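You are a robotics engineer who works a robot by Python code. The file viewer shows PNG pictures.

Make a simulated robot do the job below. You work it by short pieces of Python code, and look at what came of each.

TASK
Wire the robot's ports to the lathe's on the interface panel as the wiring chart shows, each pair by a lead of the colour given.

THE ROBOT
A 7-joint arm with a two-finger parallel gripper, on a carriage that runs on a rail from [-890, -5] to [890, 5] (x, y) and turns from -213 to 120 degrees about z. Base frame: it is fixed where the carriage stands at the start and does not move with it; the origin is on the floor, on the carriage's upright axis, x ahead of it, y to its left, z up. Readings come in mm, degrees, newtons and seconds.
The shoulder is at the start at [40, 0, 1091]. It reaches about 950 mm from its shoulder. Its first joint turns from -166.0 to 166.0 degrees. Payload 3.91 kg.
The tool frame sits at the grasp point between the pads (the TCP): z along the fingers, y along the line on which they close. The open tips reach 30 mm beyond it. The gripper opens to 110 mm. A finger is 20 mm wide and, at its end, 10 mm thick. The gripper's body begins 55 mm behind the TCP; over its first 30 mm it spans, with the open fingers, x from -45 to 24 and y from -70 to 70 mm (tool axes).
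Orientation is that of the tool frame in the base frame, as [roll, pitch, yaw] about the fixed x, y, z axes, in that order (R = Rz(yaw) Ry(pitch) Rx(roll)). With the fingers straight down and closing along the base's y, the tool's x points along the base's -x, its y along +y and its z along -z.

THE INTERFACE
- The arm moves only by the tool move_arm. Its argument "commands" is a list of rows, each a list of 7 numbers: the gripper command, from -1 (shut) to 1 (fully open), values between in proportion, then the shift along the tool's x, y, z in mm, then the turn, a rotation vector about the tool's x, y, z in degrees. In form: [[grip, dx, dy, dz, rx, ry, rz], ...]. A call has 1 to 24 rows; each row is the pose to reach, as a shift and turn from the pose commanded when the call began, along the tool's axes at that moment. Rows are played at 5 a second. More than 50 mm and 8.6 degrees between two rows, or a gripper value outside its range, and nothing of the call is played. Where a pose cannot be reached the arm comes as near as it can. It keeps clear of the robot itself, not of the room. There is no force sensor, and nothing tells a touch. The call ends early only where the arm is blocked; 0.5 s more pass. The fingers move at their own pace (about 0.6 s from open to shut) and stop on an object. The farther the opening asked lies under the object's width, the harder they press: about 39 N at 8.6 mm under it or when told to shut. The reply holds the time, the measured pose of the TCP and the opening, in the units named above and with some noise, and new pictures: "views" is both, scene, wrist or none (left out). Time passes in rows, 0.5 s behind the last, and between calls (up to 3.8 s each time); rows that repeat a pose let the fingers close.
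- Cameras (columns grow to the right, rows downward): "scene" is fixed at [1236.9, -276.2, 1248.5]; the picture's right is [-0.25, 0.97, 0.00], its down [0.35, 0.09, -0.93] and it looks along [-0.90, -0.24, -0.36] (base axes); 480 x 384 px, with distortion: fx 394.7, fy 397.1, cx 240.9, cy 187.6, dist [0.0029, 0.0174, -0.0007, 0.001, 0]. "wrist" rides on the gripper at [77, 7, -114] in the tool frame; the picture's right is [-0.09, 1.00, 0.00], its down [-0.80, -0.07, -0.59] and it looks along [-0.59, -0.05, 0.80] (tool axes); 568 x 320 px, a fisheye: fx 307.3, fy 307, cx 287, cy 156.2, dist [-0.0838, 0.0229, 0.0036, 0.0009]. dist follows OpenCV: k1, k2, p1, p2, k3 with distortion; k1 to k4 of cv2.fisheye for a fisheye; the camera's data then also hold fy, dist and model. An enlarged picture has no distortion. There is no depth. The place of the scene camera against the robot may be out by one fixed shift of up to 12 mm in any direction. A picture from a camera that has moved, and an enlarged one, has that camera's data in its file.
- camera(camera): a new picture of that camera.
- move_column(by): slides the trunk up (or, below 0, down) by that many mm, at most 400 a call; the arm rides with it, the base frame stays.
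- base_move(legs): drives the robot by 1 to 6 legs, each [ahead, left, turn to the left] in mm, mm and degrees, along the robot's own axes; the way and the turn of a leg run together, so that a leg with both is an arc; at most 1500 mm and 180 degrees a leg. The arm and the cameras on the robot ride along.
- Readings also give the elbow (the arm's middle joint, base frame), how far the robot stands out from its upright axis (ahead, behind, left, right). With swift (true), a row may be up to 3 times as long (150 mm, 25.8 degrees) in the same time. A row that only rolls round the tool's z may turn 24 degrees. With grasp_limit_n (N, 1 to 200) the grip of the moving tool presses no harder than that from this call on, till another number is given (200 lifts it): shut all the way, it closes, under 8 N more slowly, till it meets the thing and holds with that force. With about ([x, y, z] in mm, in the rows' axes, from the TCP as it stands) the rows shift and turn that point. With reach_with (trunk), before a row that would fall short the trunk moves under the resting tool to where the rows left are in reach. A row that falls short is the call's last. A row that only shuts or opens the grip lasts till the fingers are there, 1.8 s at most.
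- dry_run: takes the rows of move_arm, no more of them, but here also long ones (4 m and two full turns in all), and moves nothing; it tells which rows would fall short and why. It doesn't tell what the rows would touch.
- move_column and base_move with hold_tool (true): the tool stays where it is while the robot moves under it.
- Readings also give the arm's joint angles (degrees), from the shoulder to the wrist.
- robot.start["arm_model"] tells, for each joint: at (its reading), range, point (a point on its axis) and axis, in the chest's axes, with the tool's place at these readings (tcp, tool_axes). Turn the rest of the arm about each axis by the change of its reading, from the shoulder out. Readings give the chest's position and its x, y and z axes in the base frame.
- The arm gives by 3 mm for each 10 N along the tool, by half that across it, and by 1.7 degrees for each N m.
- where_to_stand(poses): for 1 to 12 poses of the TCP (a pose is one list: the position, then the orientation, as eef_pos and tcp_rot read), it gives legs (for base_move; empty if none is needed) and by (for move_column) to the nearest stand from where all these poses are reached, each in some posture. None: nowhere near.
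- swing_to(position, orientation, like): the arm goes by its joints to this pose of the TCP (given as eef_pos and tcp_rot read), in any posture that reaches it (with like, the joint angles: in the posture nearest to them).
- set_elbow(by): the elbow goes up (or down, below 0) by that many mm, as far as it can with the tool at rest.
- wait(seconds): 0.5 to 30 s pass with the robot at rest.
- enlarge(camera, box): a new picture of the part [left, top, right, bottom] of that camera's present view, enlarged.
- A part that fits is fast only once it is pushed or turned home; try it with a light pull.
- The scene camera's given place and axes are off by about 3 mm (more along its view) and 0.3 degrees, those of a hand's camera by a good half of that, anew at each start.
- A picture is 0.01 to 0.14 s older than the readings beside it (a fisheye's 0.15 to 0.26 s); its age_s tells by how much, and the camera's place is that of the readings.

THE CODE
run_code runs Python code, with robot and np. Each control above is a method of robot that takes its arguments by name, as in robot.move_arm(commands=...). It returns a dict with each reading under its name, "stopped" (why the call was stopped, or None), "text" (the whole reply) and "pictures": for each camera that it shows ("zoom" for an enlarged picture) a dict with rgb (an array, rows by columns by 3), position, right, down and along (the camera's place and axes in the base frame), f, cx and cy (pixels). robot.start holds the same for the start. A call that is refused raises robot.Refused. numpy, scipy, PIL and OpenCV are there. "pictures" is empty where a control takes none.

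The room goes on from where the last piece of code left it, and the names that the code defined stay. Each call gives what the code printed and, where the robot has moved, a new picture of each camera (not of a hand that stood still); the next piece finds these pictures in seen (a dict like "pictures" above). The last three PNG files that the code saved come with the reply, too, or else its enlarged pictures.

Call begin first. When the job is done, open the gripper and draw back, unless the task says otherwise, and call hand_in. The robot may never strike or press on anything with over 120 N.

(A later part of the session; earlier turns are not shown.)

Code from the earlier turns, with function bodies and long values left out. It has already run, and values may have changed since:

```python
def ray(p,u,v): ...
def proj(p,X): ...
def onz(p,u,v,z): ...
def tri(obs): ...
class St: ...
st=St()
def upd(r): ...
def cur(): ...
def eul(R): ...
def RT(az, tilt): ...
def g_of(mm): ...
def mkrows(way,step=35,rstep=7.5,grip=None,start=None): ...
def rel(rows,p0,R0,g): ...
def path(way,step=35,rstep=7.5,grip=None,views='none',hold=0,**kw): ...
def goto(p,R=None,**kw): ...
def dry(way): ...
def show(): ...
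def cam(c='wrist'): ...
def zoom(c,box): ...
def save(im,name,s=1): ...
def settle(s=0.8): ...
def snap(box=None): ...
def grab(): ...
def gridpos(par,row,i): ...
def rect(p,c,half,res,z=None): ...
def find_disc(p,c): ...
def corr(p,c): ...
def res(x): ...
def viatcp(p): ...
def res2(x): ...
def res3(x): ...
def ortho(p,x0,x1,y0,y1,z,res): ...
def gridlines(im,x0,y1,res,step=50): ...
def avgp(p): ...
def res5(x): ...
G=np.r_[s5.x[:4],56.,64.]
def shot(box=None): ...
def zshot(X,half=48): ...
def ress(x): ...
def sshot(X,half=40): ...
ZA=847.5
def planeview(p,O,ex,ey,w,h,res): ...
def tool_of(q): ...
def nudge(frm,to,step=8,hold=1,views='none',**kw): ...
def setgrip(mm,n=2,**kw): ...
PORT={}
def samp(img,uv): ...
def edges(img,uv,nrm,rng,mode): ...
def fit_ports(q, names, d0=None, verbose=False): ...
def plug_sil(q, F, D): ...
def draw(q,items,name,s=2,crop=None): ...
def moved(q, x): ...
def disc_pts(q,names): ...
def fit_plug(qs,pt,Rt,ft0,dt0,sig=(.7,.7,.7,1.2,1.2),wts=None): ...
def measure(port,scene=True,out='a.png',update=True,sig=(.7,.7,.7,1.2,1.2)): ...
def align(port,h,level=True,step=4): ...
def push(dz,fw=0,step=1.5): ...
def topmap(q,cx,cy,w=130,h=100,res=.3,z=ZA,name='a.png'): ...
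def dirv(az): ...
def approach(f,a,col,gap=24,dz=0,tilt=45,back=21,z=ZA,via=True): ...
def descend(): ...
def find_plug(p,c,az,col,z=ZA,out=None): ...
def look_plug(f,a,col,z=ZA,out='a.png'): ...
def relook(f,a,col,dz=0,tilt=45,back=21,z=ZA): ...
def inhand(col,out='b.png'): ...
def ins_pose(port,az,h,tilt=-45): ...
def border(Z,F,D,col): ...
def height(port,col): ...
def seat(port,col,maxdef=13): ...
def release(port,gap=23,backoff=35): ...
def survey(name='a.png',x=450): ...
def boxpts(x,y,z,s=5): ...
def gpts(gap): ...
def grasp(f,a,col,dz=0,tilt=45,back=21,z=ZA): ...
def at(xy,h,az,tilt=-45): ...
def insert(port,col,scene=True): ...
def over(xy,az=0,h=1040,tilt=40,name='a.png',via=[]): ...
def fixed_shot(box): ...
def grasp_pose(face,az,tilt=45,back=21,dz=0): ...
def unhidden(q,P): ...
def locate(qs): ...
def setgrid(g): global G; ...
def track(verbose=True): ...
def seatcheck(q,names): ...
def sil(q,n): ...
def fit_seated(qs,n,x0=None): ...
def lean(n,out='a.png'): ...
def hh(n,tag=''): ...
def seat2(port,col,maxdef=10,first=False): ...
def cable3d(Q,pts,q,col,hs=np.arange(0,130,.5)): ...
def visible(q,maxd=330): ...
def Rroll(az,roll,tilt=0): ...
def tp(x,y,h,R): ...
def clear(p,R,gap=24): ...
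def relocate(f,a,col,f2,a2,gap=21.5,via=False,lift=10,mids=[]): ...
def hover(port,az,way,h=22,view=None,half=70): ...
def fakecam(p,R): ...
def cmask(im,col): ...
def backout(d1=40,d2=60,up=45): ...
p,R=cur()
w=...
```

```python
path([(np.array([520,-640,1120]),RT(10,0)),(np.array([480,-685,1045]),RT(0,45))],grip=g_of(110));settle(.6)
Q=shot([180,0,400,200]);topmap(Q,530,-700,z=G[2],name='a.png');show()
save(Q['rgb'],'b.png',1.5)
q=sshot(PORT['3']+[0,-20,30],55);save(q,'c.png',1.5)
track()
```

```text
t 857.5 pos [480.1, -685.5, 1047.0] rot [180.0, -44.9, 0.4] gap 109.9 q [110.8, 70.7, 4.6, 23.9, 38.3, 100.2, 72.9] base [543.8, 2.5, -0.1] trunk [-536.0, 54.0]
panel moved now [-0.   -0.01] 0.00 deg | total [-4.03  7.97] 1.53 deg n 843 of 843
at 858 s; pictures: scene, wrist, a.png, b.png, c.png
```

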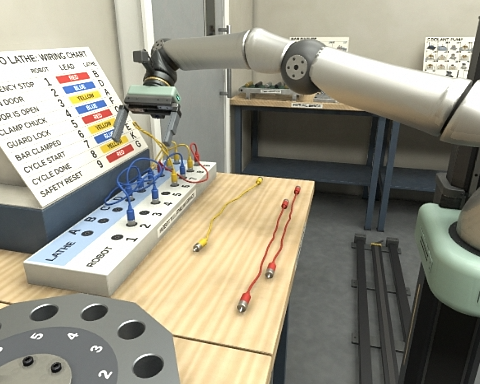

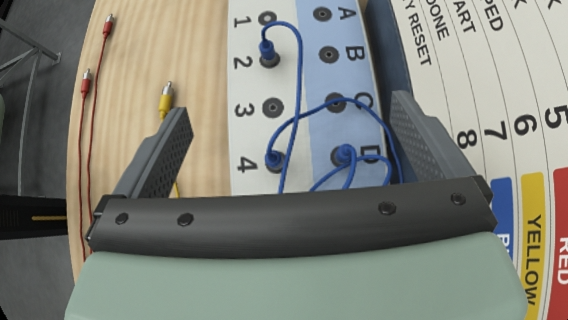

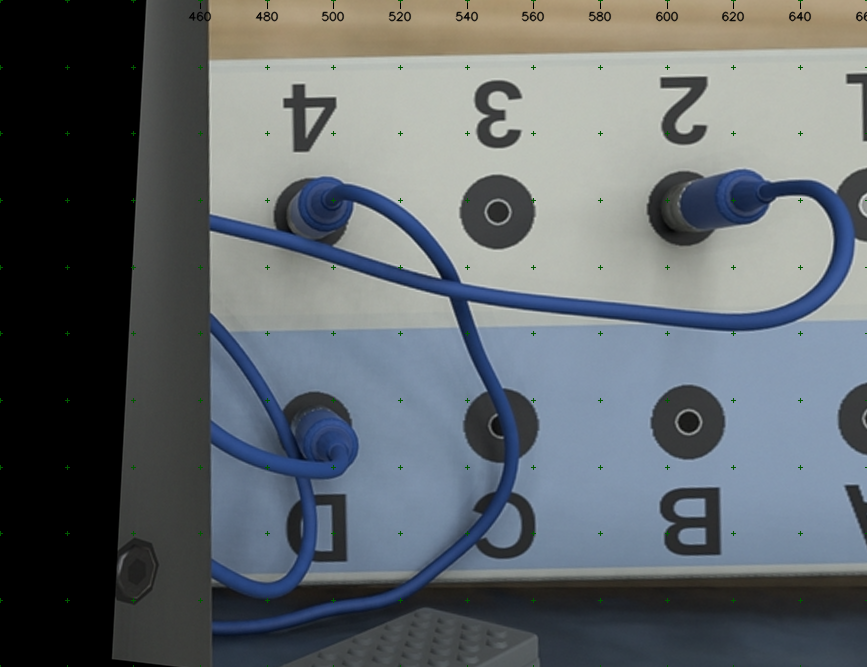

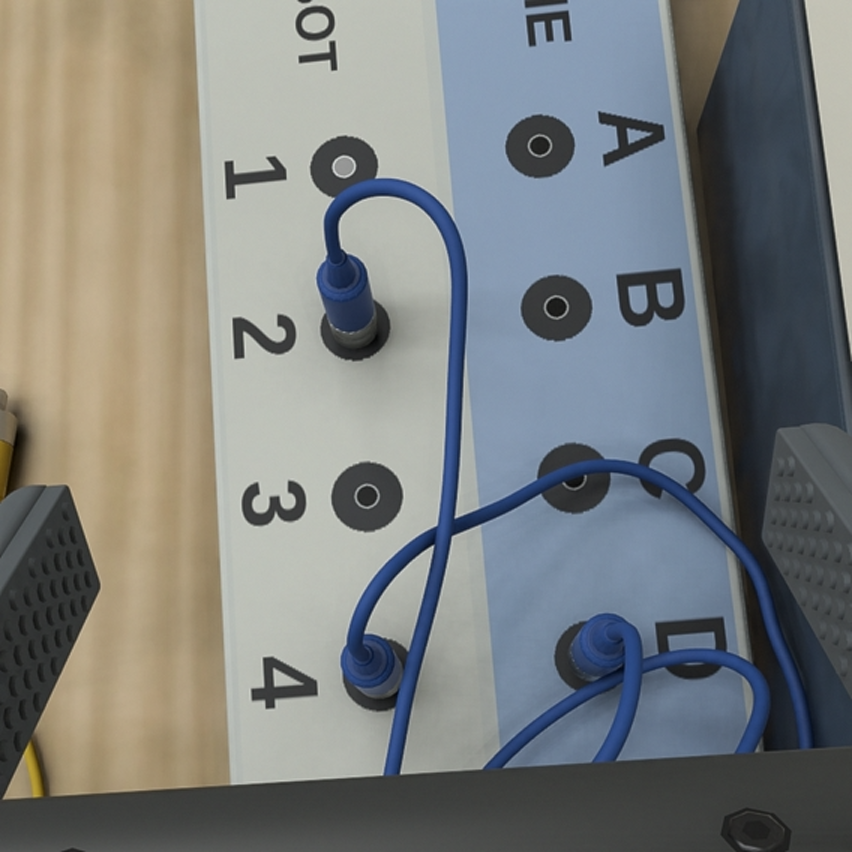

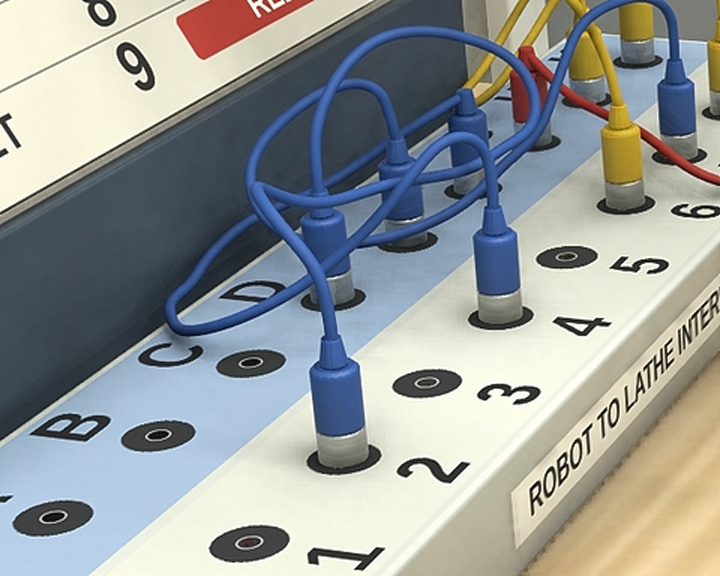

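```python
s=1/1.5
print('4-F');cable3d(Q,[(np.array(p)*s).round() for p in [(365,600),(400,553),(480,515),(530,487),(575,469),(620,468),(680,495),(740,548),(775,610),(800,700)]],q,'b')
print('2-D');cable3d(Q,[(np.array(p)*s).round() for p in [(335,215),(385,186),(440,212),(459,280),(455,400),(445,500),(425,620),(400,730)]],q,'b')
p,R=cur();goto(p+[-110,15,10],R,step=20);settle(.6)
Q2=shot([180,0,400,200]);topmap(Q2,430,-700,z=G[2],name='a.png');save(Q2['rgb'],'b.png',1.5);show()
q2=sshot(PORT['5']+[0,-20,35],45);save(q2,'c.png',1.5)
```

```text
4-F
(np.float64(243.0), np.float64(400.0)) [[508.0, -665.0, 40.0], [503.0, -668.0, 64.0], [500.0, -669.0, 77.0], [497.0, -671.0, 94.0]]
(np.float64(267.0), np.float64(369.0)) [[523.0, -675.0, 30.0], [519.0, -676.0, 43.0], [515.0, -677.0, 59.0], [511.0, -678.0, 76.0]]
(np.float64(320.0), np.float64(343.0)) [[538.0, -698.0, 10.0], [528.0, -697.0, 44.0], [521.0, -697.0, 66.0], [518.0, -696.0, 78.0]]
(np.float64(353.0), np.float64(325.0)) [[544.0, -713.0, 12.0], [538.0, -712.0, 32.0], [531.0, -710.0, 54.0], [526.0, -709.0, 70.0]]
(np.float64(383.0), np.float64(313.0)) [[548.0, -726.0, 14.0], [545.0, -725.0, 24.0], [543.0, -725.0, 30.0], [535.0, -721.0, 54.0]]
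(np.float64(413.0), np.float64(312.0)) [[548.0, -740.0, 11.0], [537.0, -734.0, 46.0], [530.0, -731.0, 66.0], [526.0, -728.0, 79.0]]
(np.float64(453.0), np.float64(330.0)) [[541.0, -759.0, 3.0], [536.0, -755.0, 20.0], [533.0, -752.0, 31.0], [531.0, -750.0, 39.0]]
(np.float64(493.0), np.float64(365.0)) [[523.0, -774.0, 6.0], [522.0, -772.0, 12.0], [520.0, -770.0, 20.0], [519.0, -768.0, 26.0]]
(np.float64(517.0), np.float64(407.0)) [[504.0, -783.0, 2.0], [503.0, -780.0, 12.0], [500.0, -776.0, 26.0], [499.0, -773.0, 36.0]]
(np.float64(533.0), np.float64(467.0)) [[476.0, -784.0, 14.0], [474.0, -774.0, 44.0], [473.0, -768.0, 60.0]]
2-D
(np.float64(223.0), np.float64(143.0)) [[620.0, -662.0, 38.0], [616.0, -663.0, 44.0], [602.0, -665.0, 67.0], [594.0, -667.0, 80.0]]
(np.float64(257.0), np.float64(124.0)) [[634.0, -676.0, 29.0], [619.0, -678.0, 50.0], [611.0, -678.0, 62.0], [598.0, -679.0, 82.0]]
(np.float64(293.0), np.float64(141.0)) [[635.0, -692.0, 12.0], [626.0, -692.0, 26.0], [614.0, -692.0, 44.0], [595.0, -692.0, 76.0]]
(np.float64(306.0), np.float64(187.0)) [[610.0, -696.0, 14.0], [597.0, -696.0, 38.0], [592.0, -696.0, 47.0], [590.0, -696.0, 52.0]]
(np.float64(303.0), np.float64(267.0)) [[573.0, -693.0, 12.0], [569.0, -693.0, 21.0], [559.0, -693.0, 46.0], [552.0, -692.0, 62.0]]
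(np.float64(297.0), np.float64(333.0)) [[541.0, -688.0, 16.0], [535.0, -688.0, 34.0], [532.0, -688.0, 46.0], [530.0, -689.0, 52.0]]
(np.float64(283.0), np.float64(413.0)) [[505.0, -680.0, 24.0], [502.0, -681.0, 38.0], [501.0, -681.0, 42.0], [500.0, -681.0, 48.0]]
(np.float64(267.0), np.float64(487.0)) [[475.0, -671.0, 14.0], [474.0, -672.0, 20.0], [473.0, -673.0, 36.0], [472.0, -674.0, 56.0]]
SHORT [ 453.5 -678.3 1048.6] [ 370.1 -670.5 1057. ] t: 858.2
eef_pos: [453.5, -678.3, 1048.6]
tcp_rot: [179.9, -44.9, 0.4]
finger_gap: 109.9
joint angles: [112.7, 77.4, 8.2, 9.9, 35.4, 107.1, 76.2]
elbow: [444.0, -350.3, 1141.7]
out of reach, approached as far as the arm can: row 2 (row 2: the arm is stretched; short by 10.0 mm and 0.0 degrees)
joints allow a turn about the tool's z of: [100.0, -250.0]
trunk travel left (down, up): [-536.0, 54.0]
robot x, y, heading: [543.8, 2.5, -0.1]
stands out: [556.0, 1645.0, 220.0, 753.0]
chest position: [544.3, 3.7, 1091.6]
chest axes: [[1.0, -0.001, 0.0], [0.001, 1.0, -0.0001], [0.0, 0.0001, 1.0]]
t 858.8 pos [453.6, -678.3, 1048.4] rot [180.0, -44.9, 0.4] gap 109.9 q [112.7, 77.3, 8.1, 10.1, 35.4, 107.1, 76.2] base [543.8, 2.5, -0.1] trunk [-536.0, 54.0]
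at 859 s; pictures: scene, wrist, a.png, b.png, c.png
```

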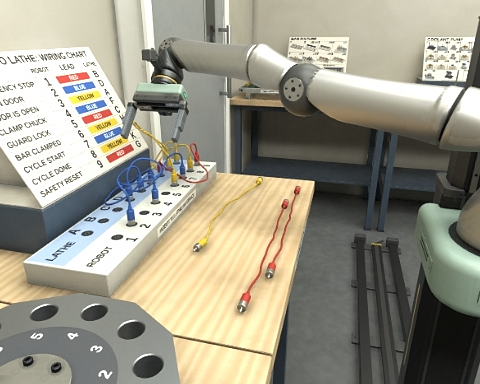

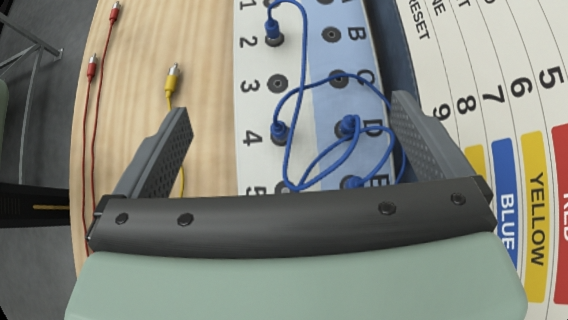

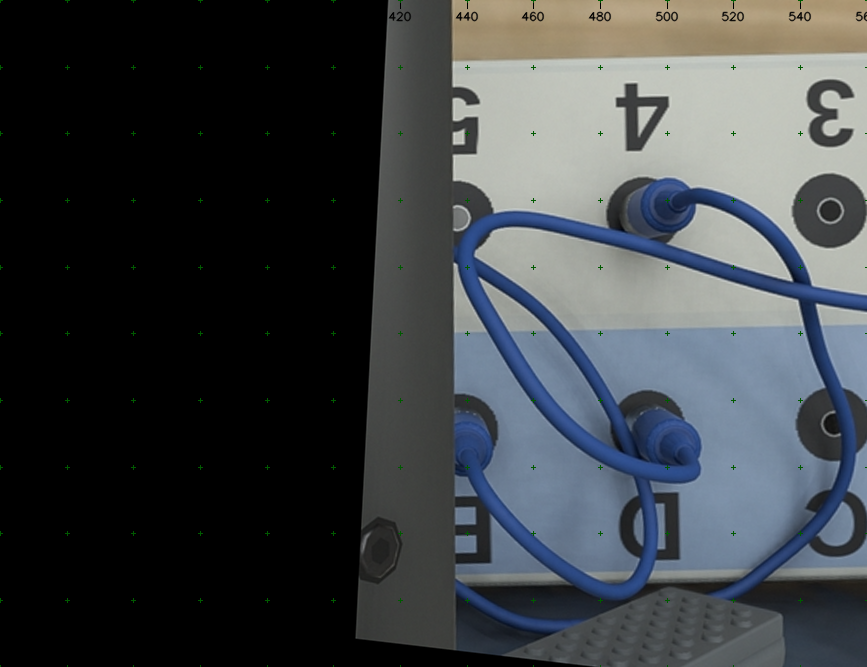

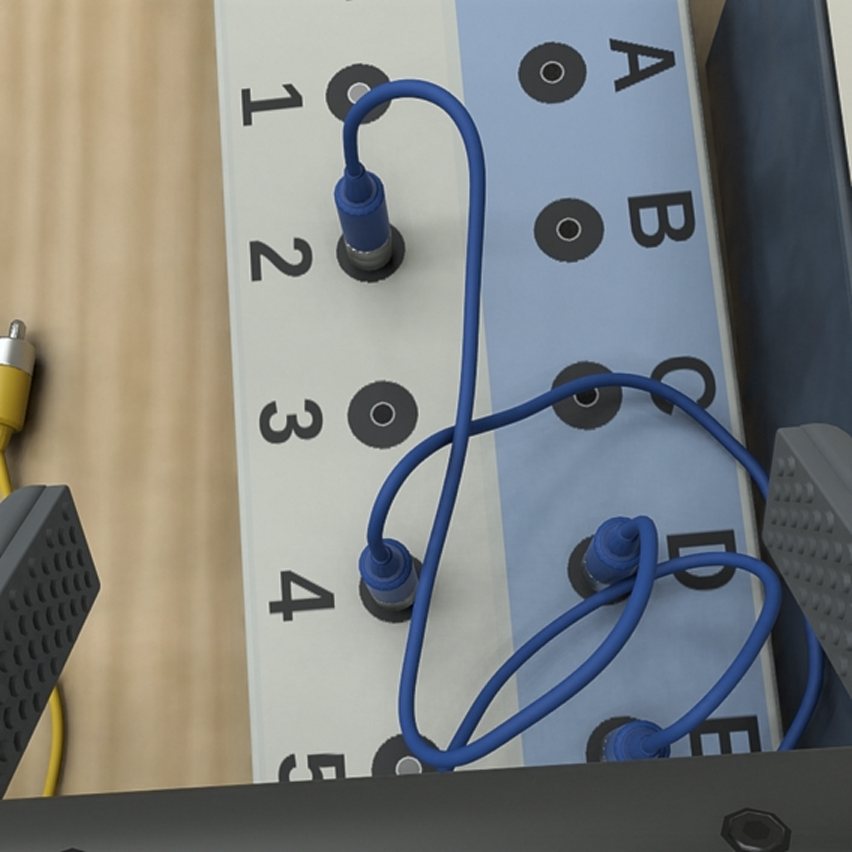

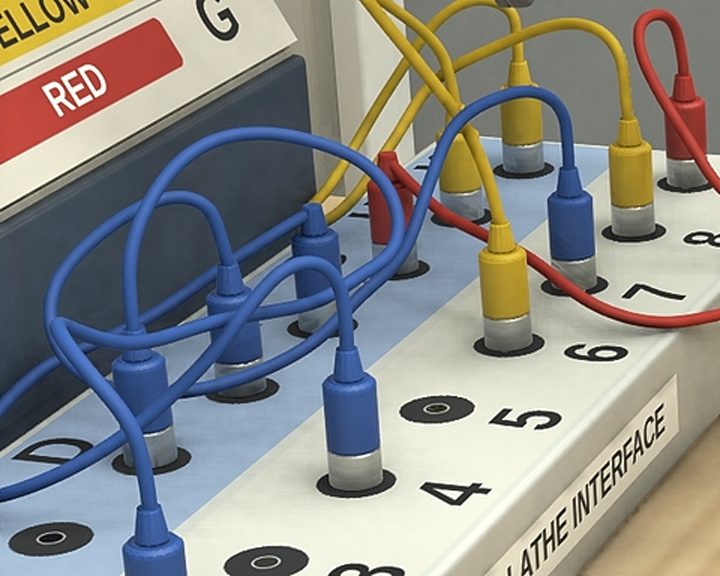

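```python
s=1/1.5
print('2-D');cable3d(Q2,[(np.array(p)*s).round() for p in [(420,630),(407,700),(420,750),(450,760),(520,722),(600,660)]],q2,'b')
p,R=cur()
via=[(p+[40,60,15],R),(np.array([600,-480,1040]),RT(0,45))]
print(dry(via+[(np.array([660,-393,1000]),RT(0,45)),grasp_pose([735,-393,ZA],0)]))
Q=over((715,-393),0,h=1000,tilt=45,via=via);show()
```

```text
2-D
(np.float64(280.0), np.float64(420.0)) [[477.0, -672.0, 8.0], [476.0, -672.0, 16.0], [475.0, -672.0, 20.0], [473.0, -673.0, 32.0]]
(np.float64(271.0), np.float64(467.0)) [[454.0, -668.0, 38.0], [452.0, -669.0, 52.0], [450.0, -671.0, 76.0]]
(np.float64(280.0), np.float64(500.0)) [[441.0, -671.0, 34.0], [440.0, -672.0, 52.0], [439.0, -673.0, 63.0]]
(np.float64(300.0), np.float64(507.0)) [[438.0, -679.0, 31.0], [437.0, -679.0, 45.0], [436.0, -680.0, 73.0]]
(np.float64(347.0), np.float64(481.0)) [[448.0, -699.0, 14.0], [447.0, -698.0, 30.0], [446.0, -698.0, 42.0], [443.0, -696.0, 84.0]]
(np.float64(400.0), np.float64(440.0)) [[464.0, -723.0, 14.0], [463.0, -721.0, 27.0], [461.0, -719.0, 42.0], [459.0, -718.0, 54.0]]
every row is in reach
t 862.7 pos [665.1, -394.3, 1000.5] rot [-179.6, -44.7, -0.6] gap 109.9 q [110.1, 22.7, 12.6, 125.4, 51.9, 53.8, 42.4] base [543.8, 2.5, -0.1] trunk [-536.0, 54.0]
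at 863 s; pictures: scene, wrist, a.png
```

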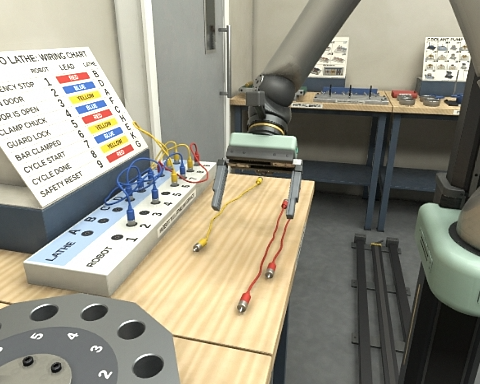

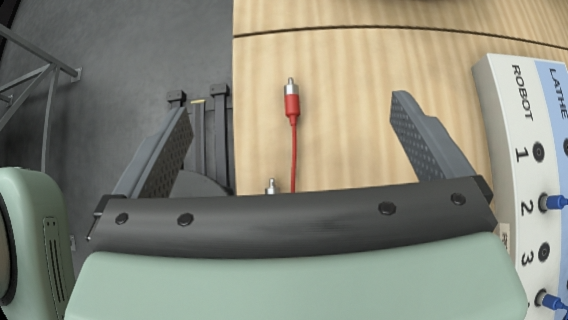

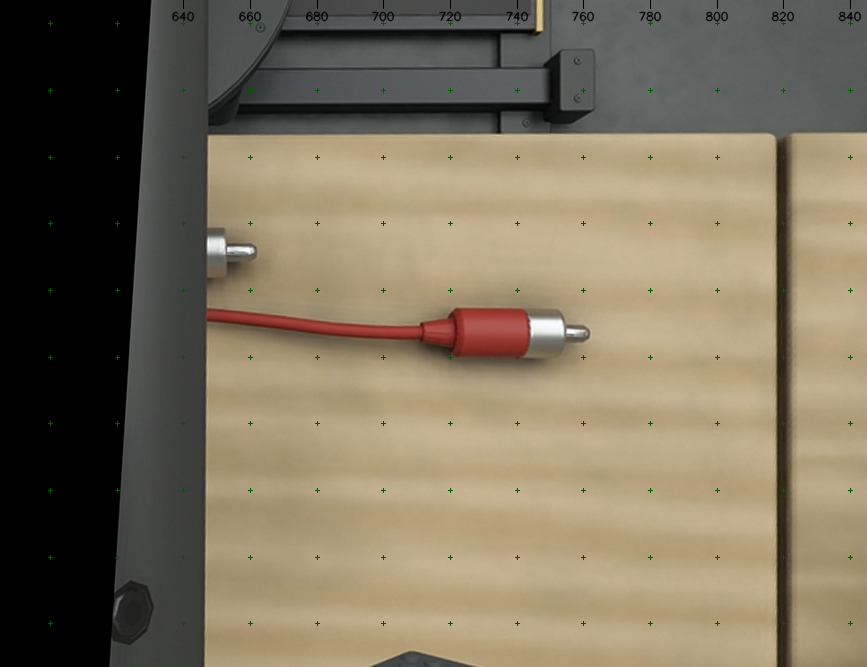

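```python
r=find_plug(Q,[732,-393],0,'r');print(r)
f,a=approach(r[0],r[1],'r',gap=24,via=False)
grasp(f,a,'r');show()
```

```text
(array([ 752.26, -392.8 ,  847.5 ]), np.float64(-0.4403917451491388), np.float64(0.8578245895743627))
plug [ 751.74 -394.02  847.5 ] az -0.0 w 0.81 err [ 0.23 -0.16  8.89]
at grasp err [0.51 0.05 0.06]
plug [ 752.21 -394.16  847.5 ] az 0.0 w 0.77 err [0.04 0.21 0.06]
inhand s -0.2 fit [-0.03  0.09 -0.15  0.28  0.34] gap 13.8
t 871.0 pos [717.8, -394.3, 914.2] rot [179.9, -45.1, 0.0] gap 13.8 q [106.7, 34.9, 17.0, 127.1, 62.9, 40.6, 30.9] base [543.8, 2.5, -0.1] trunk [-536.0, 54.0]
at 871 s; pictures: scene, wrist, a.png, b.png
```

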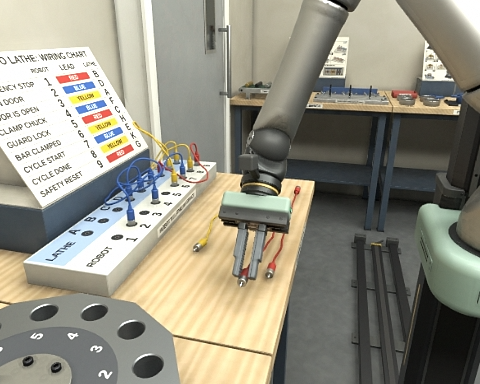

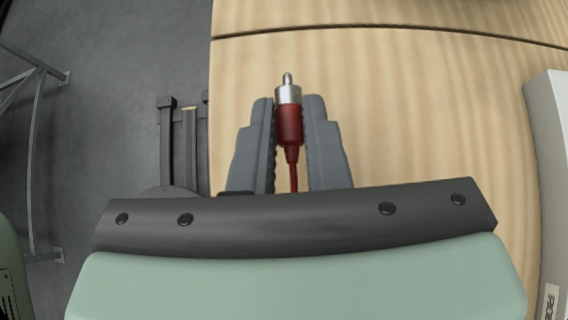

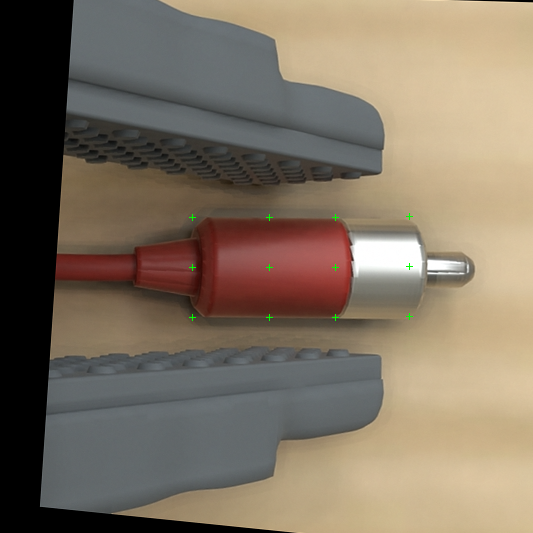

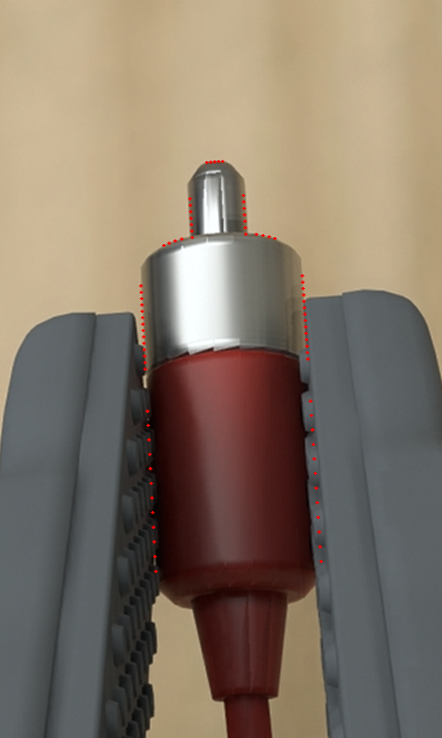

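```python
def fp(x,y,z,az,tilt):
    R=RT(az,tilt);return np.array([x,y,z])-R@st.ft,R
w=[fp(765,-440,915,-8,45),fp(785,-500,930,-15,45),fp(775,-570,950,-22,45)]
print(dry(w));print([clear(*x) for x in w])
path(w,step=12,rstep=3);settle(.5);show()
save(sshot(np.array([480,-440,850]),90),'c.png',1.5)
```

```text
every row is in reach
[{'panel': 149.6, 'stand': 322.7, 'plugs': {}}, {'panel': 103.0, 'stand': 273.3, 'plugs': {}}, {'panel': 65.0, 'stand': 218.5, 'plugs': {}}]
t 875.2 pos [740.7, -557.3, 972.9] rot [-179.5, -45.0, -22.4] gap 13.8 q [98.4, 36.8, 14.2, 105.8, 64.0, 36.3, 60.8] base [543.8, 2.5, -0.1] trunk [-536.0, 54.0]
at 875 s; pictures: scene, wrist, c.png
```

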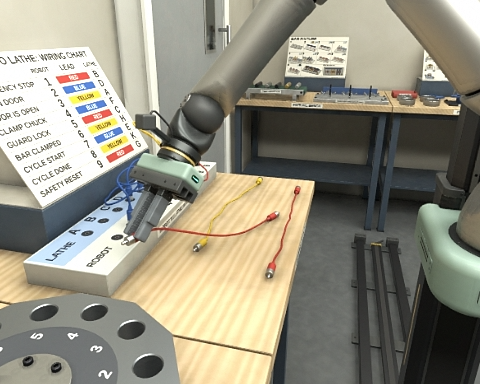

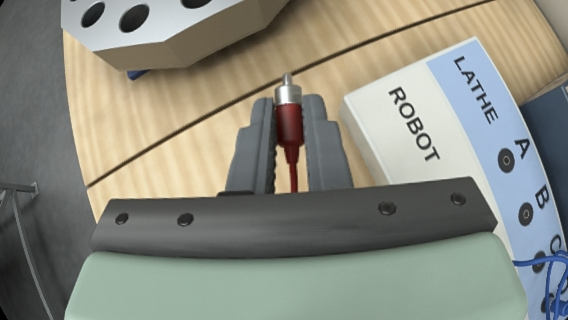

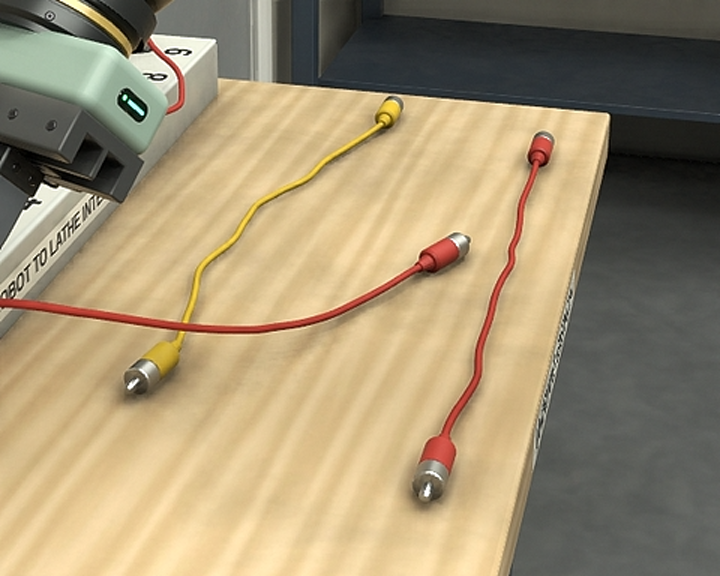

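```python
q=sshot(np.array([480,-440,850]),90)
print('free body',onz(q,440/1.5,255/1.5,ZA),'face',onz(q,463/1.5,243/1.5,ZA),'Y3 near',onz(q,140/1.5,380/1.5,ZA))
w=[fp(720,-560,975,0,10),fp(660,-560,975,40,-30),fp(580,-570,965,80,-45),fp(500,-585,955,105,-45)]
print(dry(w+[at((440,-610),45,110),ins_pose('5',110,-9)]));print([clear(*x) for x in w])
for az in (80,90,100,110,120): print(az,clear(*ins_pose('5',az,0)),clear(*ins_pose('5',az,0),gap=14))
```

```text
free body [ 421.06 -407.56  847.5 ] face [ 401.52 -397.4   847.5 ] Y3 near [ 599.83 -525.44  847.5 ]
every row is in reach
[{'panel': 100.9, 'stand': 218.2, 'plugs': {}}, {'panel': 105.7, 'stand': 226.5, 'plugs': {}}, {'panel': 98.4, 'stand': 229.1, 'plugs': {}}, {'panel': 82.8, 'stand': 211.3, 'plugs': {}}]
80 {'panel': 6.5, 'stand': 132.3, 'plugs': {'4': 22.2}} {'panel': 6.5, 'stand': 133.2, 'plugs': {}}
90 {'panel': 6.5, 'stand': 136.0, 'plugs': {}} {'panel': 6.5, 'stand': 136.0, 'plugs': {}}
100 {'panel': 6.5, 'stand': 132.1, 'plugs': {'6': 21.5}} {'panel': 6.5, 'stand': 133.0, 'plugs': {}}
110 {'panel': 6.5, 'stand': 128.6, 'plugs': {'6': 18.9}} {'panel': 6.5, 'stand': 130.3, 'plugs': {'6': 23.9}}
120 {'panel': 6.5, 'stand': 125.6, 'plugs': {'6': 14.9}} {'panel': 6.5, 'stand': 128.1, 'plugs': {'6': 19.9}}
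at 875 s; pictures: scene, wrist, 1571_zoom.png
```

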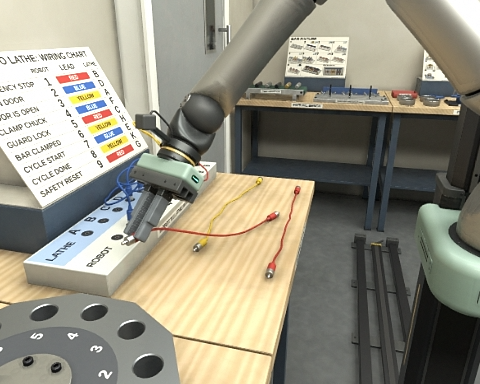

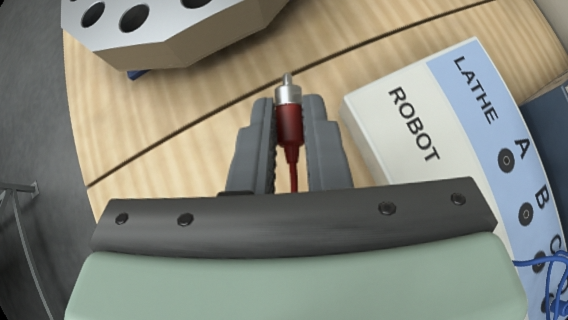

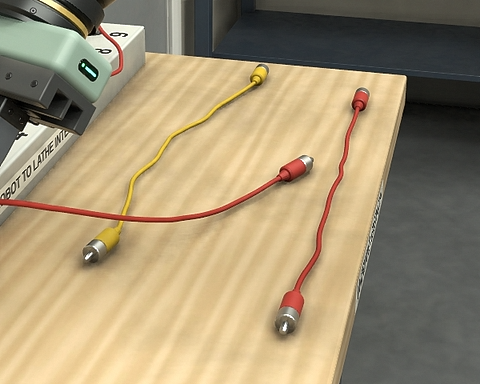

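```python
path(w,step=14,rstep=5);settle(.5);show()
upd(robot.base_move(legs=[[-90,0,0]],hold_tool=True));show()
path([at((440,-612),40,105)],step=10,rstep=4);settle(.5);show()
save(sshot(PORT['5']+[20,60,20],70),'c.png',1.5)
```

```text
t 884.1 pos [494.3, -563.4, 989.7] rot [-179.8, 45.1, 105.2] gap 13.8 q [64.2, 40.5, -53.5, 117.8, -70.8, -49.2, 63.8] base [543.8, 2.5, -0.1] trunk [-536.0, 54.0]
t 886.6 pos [495.0, -563.4, 987.9] rot [-179.8, 45.1, 105.0] gap 13.8 q [52.4, 37.6, -52.2, 121.2, -64.7, -40.1, 65.1] base [454.9, -0.7, -0.1] trunk [-536.0, 54.0]
t 889.1 pos [433.5, -591.4, 961.1] rot [-179.7, 45.1, 105.0] gap 13.8 q [63.2, 44.8, -49.9, 114.6, -65.6, -46.7, 64.0] base [454.8, -0.7, -0.1] trunk [-536.0, 54.0]
at 889 s; pictures: scene, wrist, c.png
```

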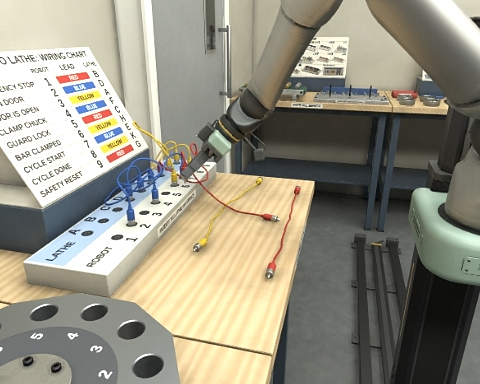

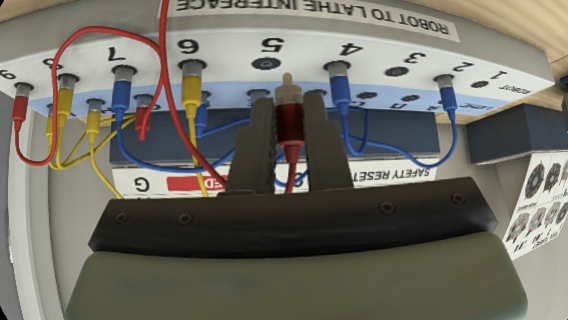

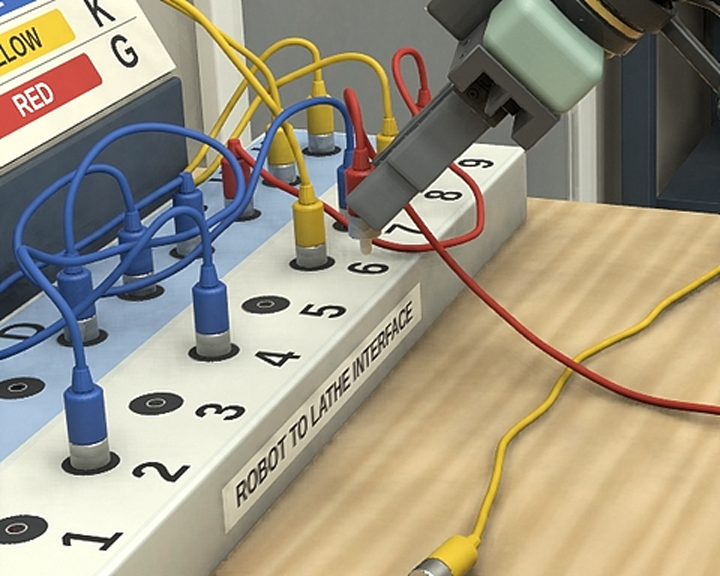

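```python
hover('5',105,[at((438,-635),22,105)],h=20,half=55)
```

```text
every row is in reach {'panel': 6.5, 'stand': 130.3, 'plugs': {'6': 20.2}}
t 891.2 pos [431.7, -646.1, 939.9] rot [179.3, 45.1, 104.6] gap 13.8 q [67.1, 51.9, -47.2, 103.5, -66.8, -46.2, 70.5] base [454.8, -0.7, -0.1] trunk [-536.0, 54.0]
panel moved now [-0.    0.01] -0.00 deg | total [-4.03  7.98] 1.52 deg n 783 of 786
5 camfix [ 0.57  0.75 -0.14 -0.05  0.1  -0.11] {'n': 726, 'of': 731, 'rms': 0.2} inhand d [ 0.26  0.   -0.09  0.11 -0.05] | tip [ 1.47 -0.12 10.15] face h 19.9 lean [0.57 0.44]
at 891 s; pictures: scene, wrist, a.png, c.png
```

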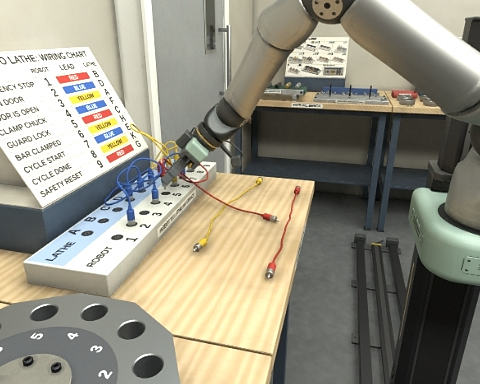

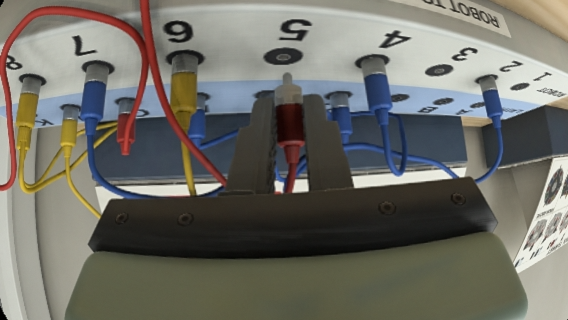

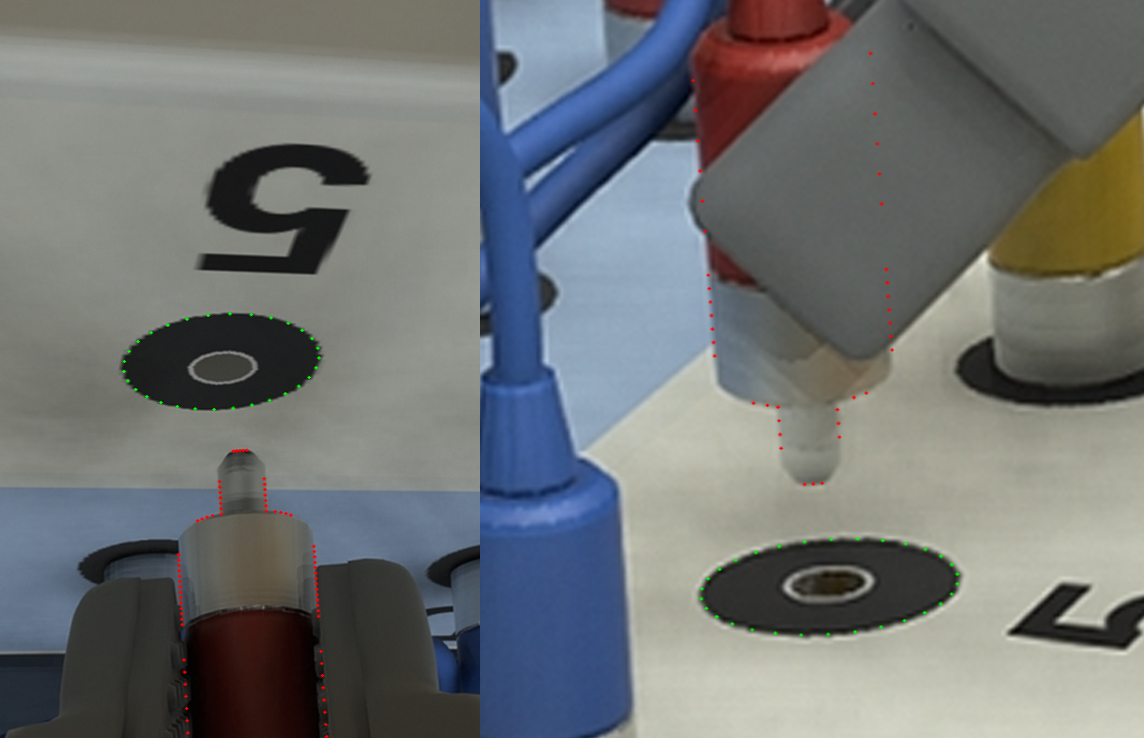

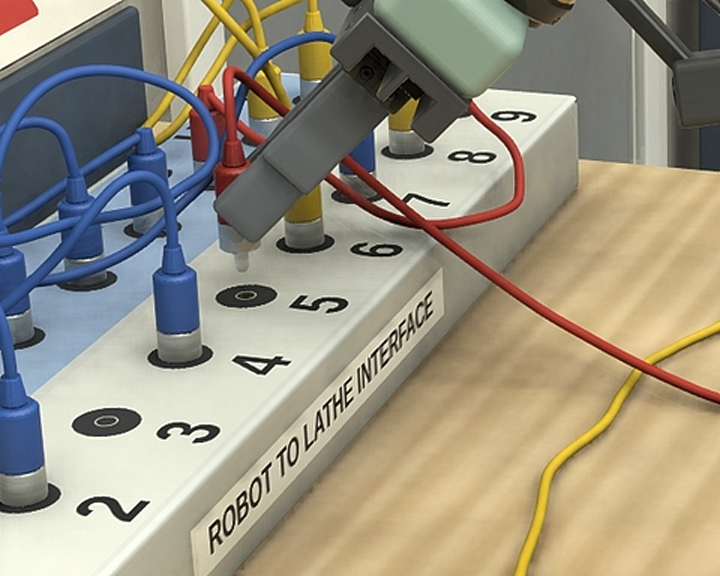

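```python
ok=insert('5','r');print(ok);show()
```

```text
5 camfix [-0.37 -0.74 -0.55 -0.14 -0.03 -0.06] {'n': 679, 'of': 689, 'rms': 0.22} inhand d [-0.1   0.02  0.24  0.24 -0.03] | tip [-0.26 -0.02  2.25] face h 12.1 lean [-0.48  0.39]
 cmd 5.5 hand [0.09 0.01 7.54] slip 0.00 plug h 7.54
 cmd 2.5 hand [0.13 0.09 6.04] slip 0.00 plug h 6.04
 cmd -0.5 hand [0.11 0.03 4.72] slip 0.00 plug h 4.72
 cmd -3.5 hand [0.08 0.01 1.14] slip 0.00 plug h 1.14
 cmd -6.5 hand [ 0.1  -0.    0.15] slip 0.00 plug h 0.15
 cmd -8.5 hand [ 0.1  -0.03  0.13] slip 0.00 plug h 0.13
 light pull: plug h 0.16
panel moved now [-0.   -0.02] 0.01 deg | total [-4.03  7.96] 1.53 deg n 701 of 706
True
t 907.4 pos [430.7, -644.3, 920.0] rot [-179.6, 45.2, 105.6] gap 13.8 q [67.7, 53.9, -46.0, 103.6, -63.3, -46.3, 67.0] base [454.8, -0.7, -0.1] trunk [-536.0, 54.0]
at 907 s; pictures: scene, wrist, b.png
```

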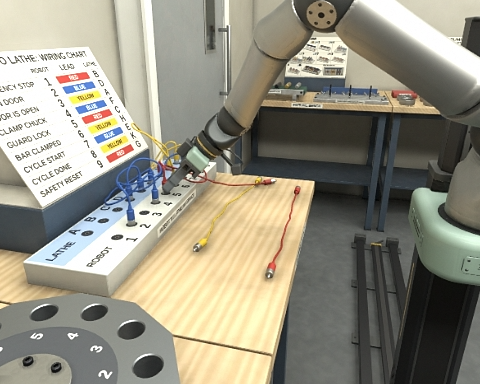

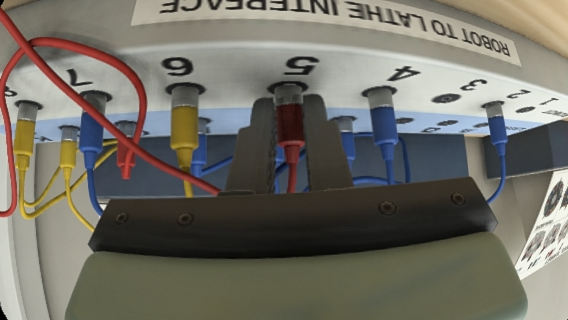

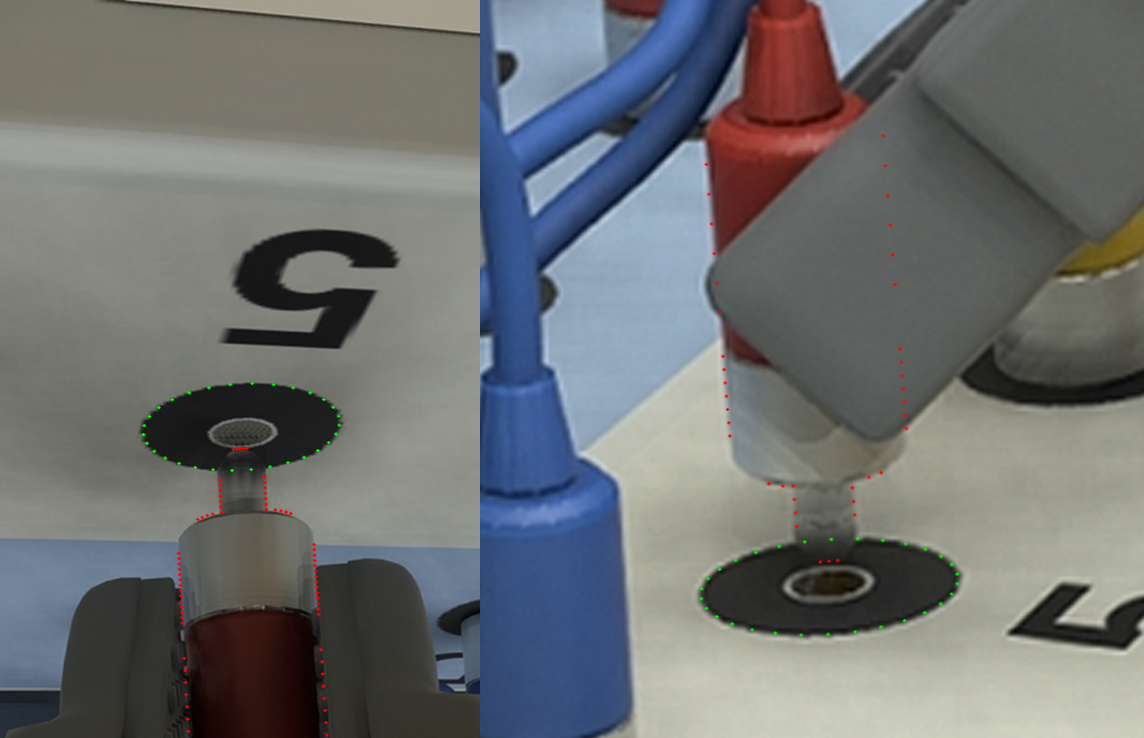

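```python
q=sshot(np.array([260,-480,860]),60);save(q,'c.png',1.5)
setgrip(22,n=3);p,R=cur()
goto(p-R[:,2]*30+[0,0,2],R,step=6);settle(.5);show()
q=sshot(np.array([300,-520,880]),80);save(q,'b.png',1.5)
```

```text
t 910.6 pos [425.0, -624.8, 942.4] rot [-179.6, 45.2, 105.6] gap 22.6 q [66.3, 50.4, -48.3, 107.6, -65.1, -47.5, 66.5] base [454.8, -0.7, -0.1] trunk [-536.0, 54.0]
at 911 s; pictures: scene, wrist, c.png, b.png
```

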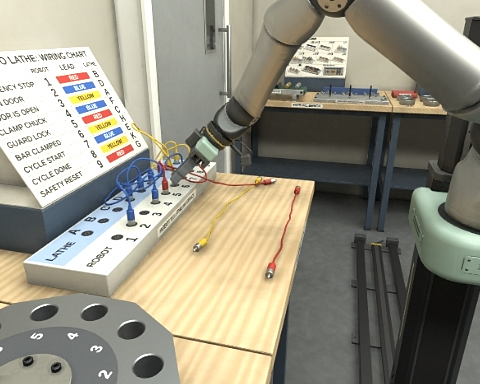

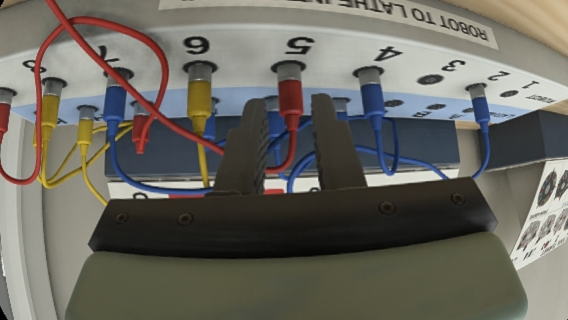

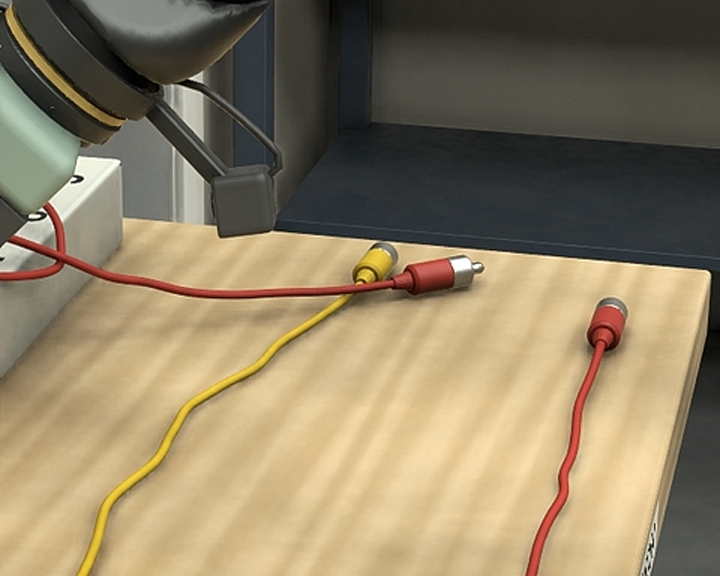

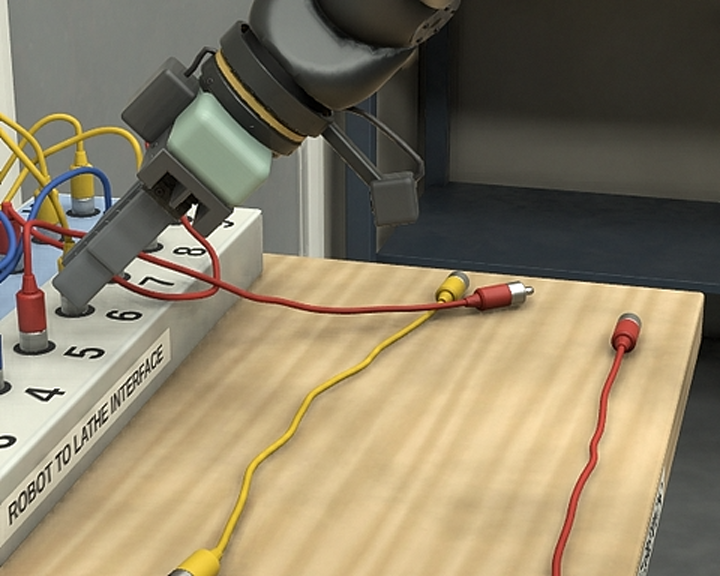

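```python
p,R=cur()
goto(p-R[:,2]*20+[5,25,60],R,step=12);settle(.5)
q=sshot(np.array([260,-480,860]),60)
b_=onz(q,428/1.5,277/1.5,ZA);f_=onz(q,468/1.5,270/1.5,ZA);print('body',b_,'face',f_,'yellow',onz(q,373/1.5,266/1.5,ZA))
upd(robot.base_move(legs=[[-130,0,0]],hold_tool=True));show()
via=[(np.array([350,-520,1040]),RT(115,0))]
print(dry(via+[(np.array([215,-455,1000])-dirv(120)*50,RT(120,45))]))
```

```text
body [ 202.32 -461.4   847.5 ] face [ 188.03 -444.71  847.5 ] yellow [ 194.52 -489.83  847.5 ]
t 916.1 pos [426.8, -585.2, 1016.1] rot [-179.6, 45.1, 105.6] gap 22.6 q [45.7, 35.3, -51.3, 116.8, -69.5, -31.9, 75.3] base [326.3, 1.5, -0.2] trunk [-537.0, 53.0]
every row is in reach
at 916 s; pictures: scene, wrist, 1642_zoom.png
```

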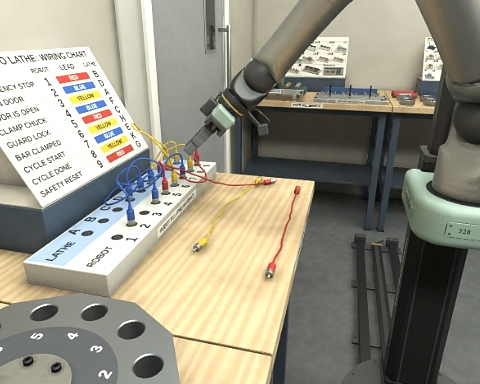

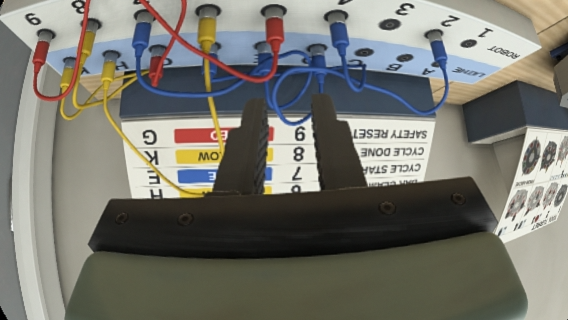

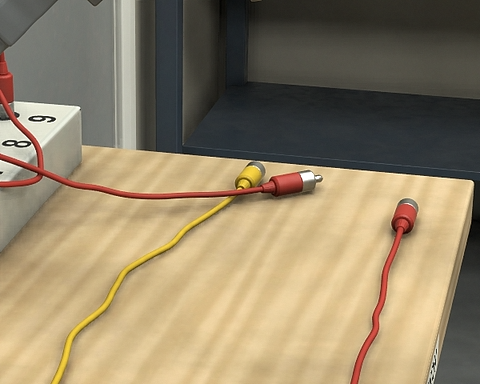

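```python
Q=over((205,-465),125,h=1000,tilt=45,via=via);show()
```

```text
t 920.0 pos [234.4, -505.0, 999.3] rot [179.9, -44.7, 124.9] gap 110.3 q [58.6, 73.9, -76.5, 75.9, -152.2, -93.7, 106.0] base [326.2, 1.5, -0.2] trunk [-537.0, 53.0]
at 920 s; pictures: scene, wrist, a.png
```

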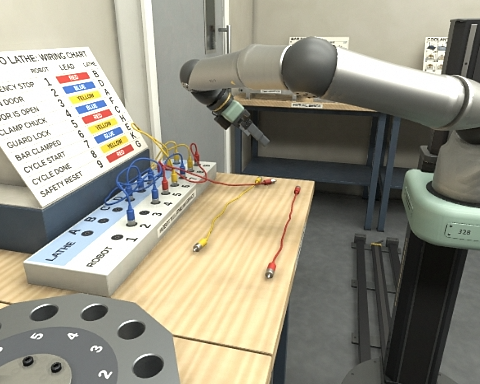

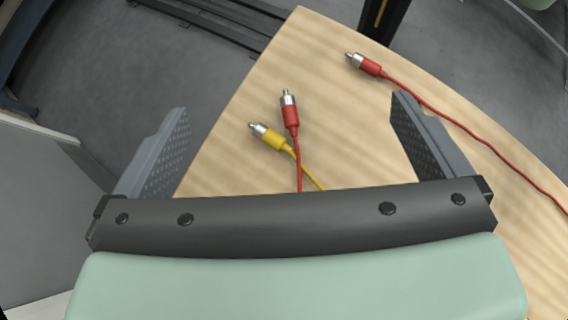

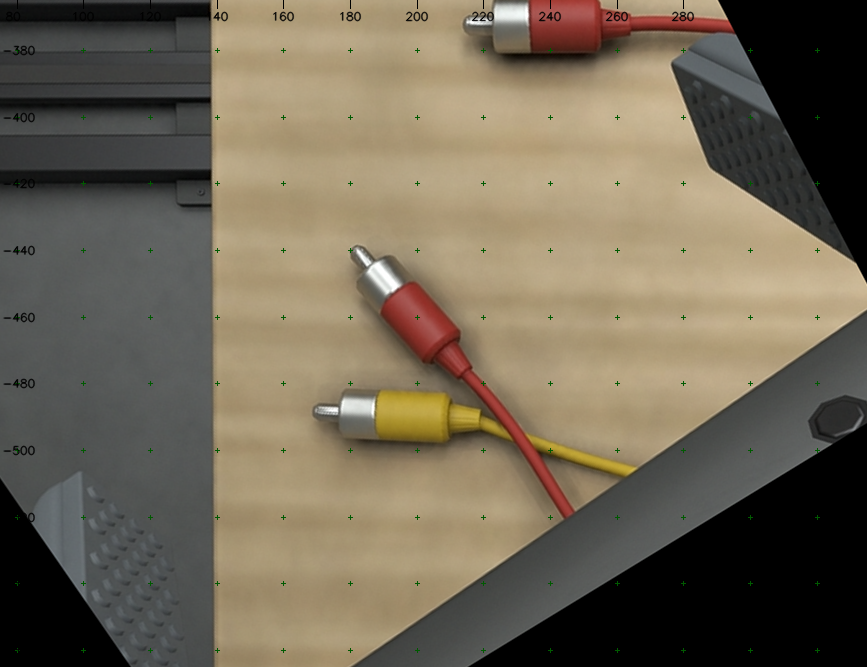

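```python
r=find_plug(Q,[201,-461],128,'r');print(r)
print(dry([grasp_pose(r[0],r[1],dz=40),grasp_pose(r[0],r[1]),grasp_pose([255,-435,ZA],r[1])]))
for j in robot.start['arm_model']['joints'] if isinstance(robot.start['arm_model'],dict) and 'joints' in robot.start['arm_model'] else []: print(j['range'])
```

```text
(array([ 187.17, -446.03,  847.5 ]), np.float64(131.4278002458834), np.float64(0.8736041005921279))
every row is in reach
at 920 s; pictures: scene, wrist
```

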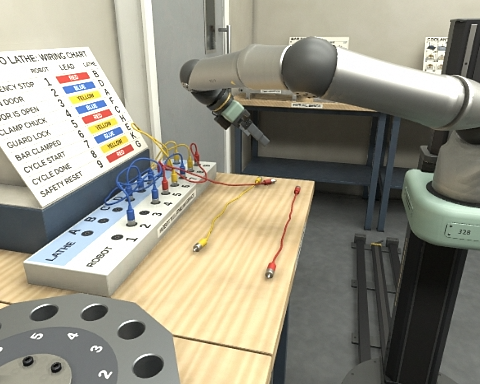

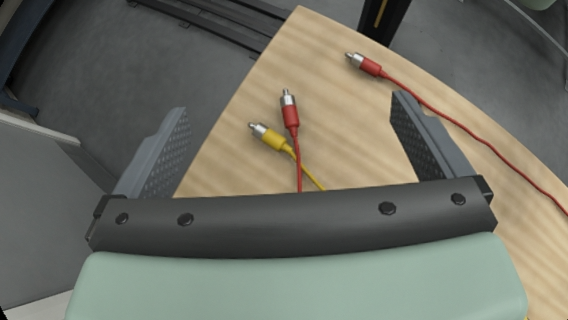

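```python
print(st.r['elbow'])
p,R=grasp_pose(r[0],r[1],dz=60);goto(p,R,grip=g_of(21.5),step=20);settle(.5);show();print(st.r['elbow'])
```

```text
[528.9, -332.3, 1187.6]
t 921.9 pos [208.8, -472.9, 930.6] rot [179.9, -45.2, 131.5] gap 21.6 q [54.8, 80.3, -77.0, 87.3, -146.6, -80.5, 97.9] base [326.2, 1.5, -0.2] trunk [-537.0, 53.0]
[552.0, -323.9, 1146.5]
at 922 s; pictures: scene, wrist
```

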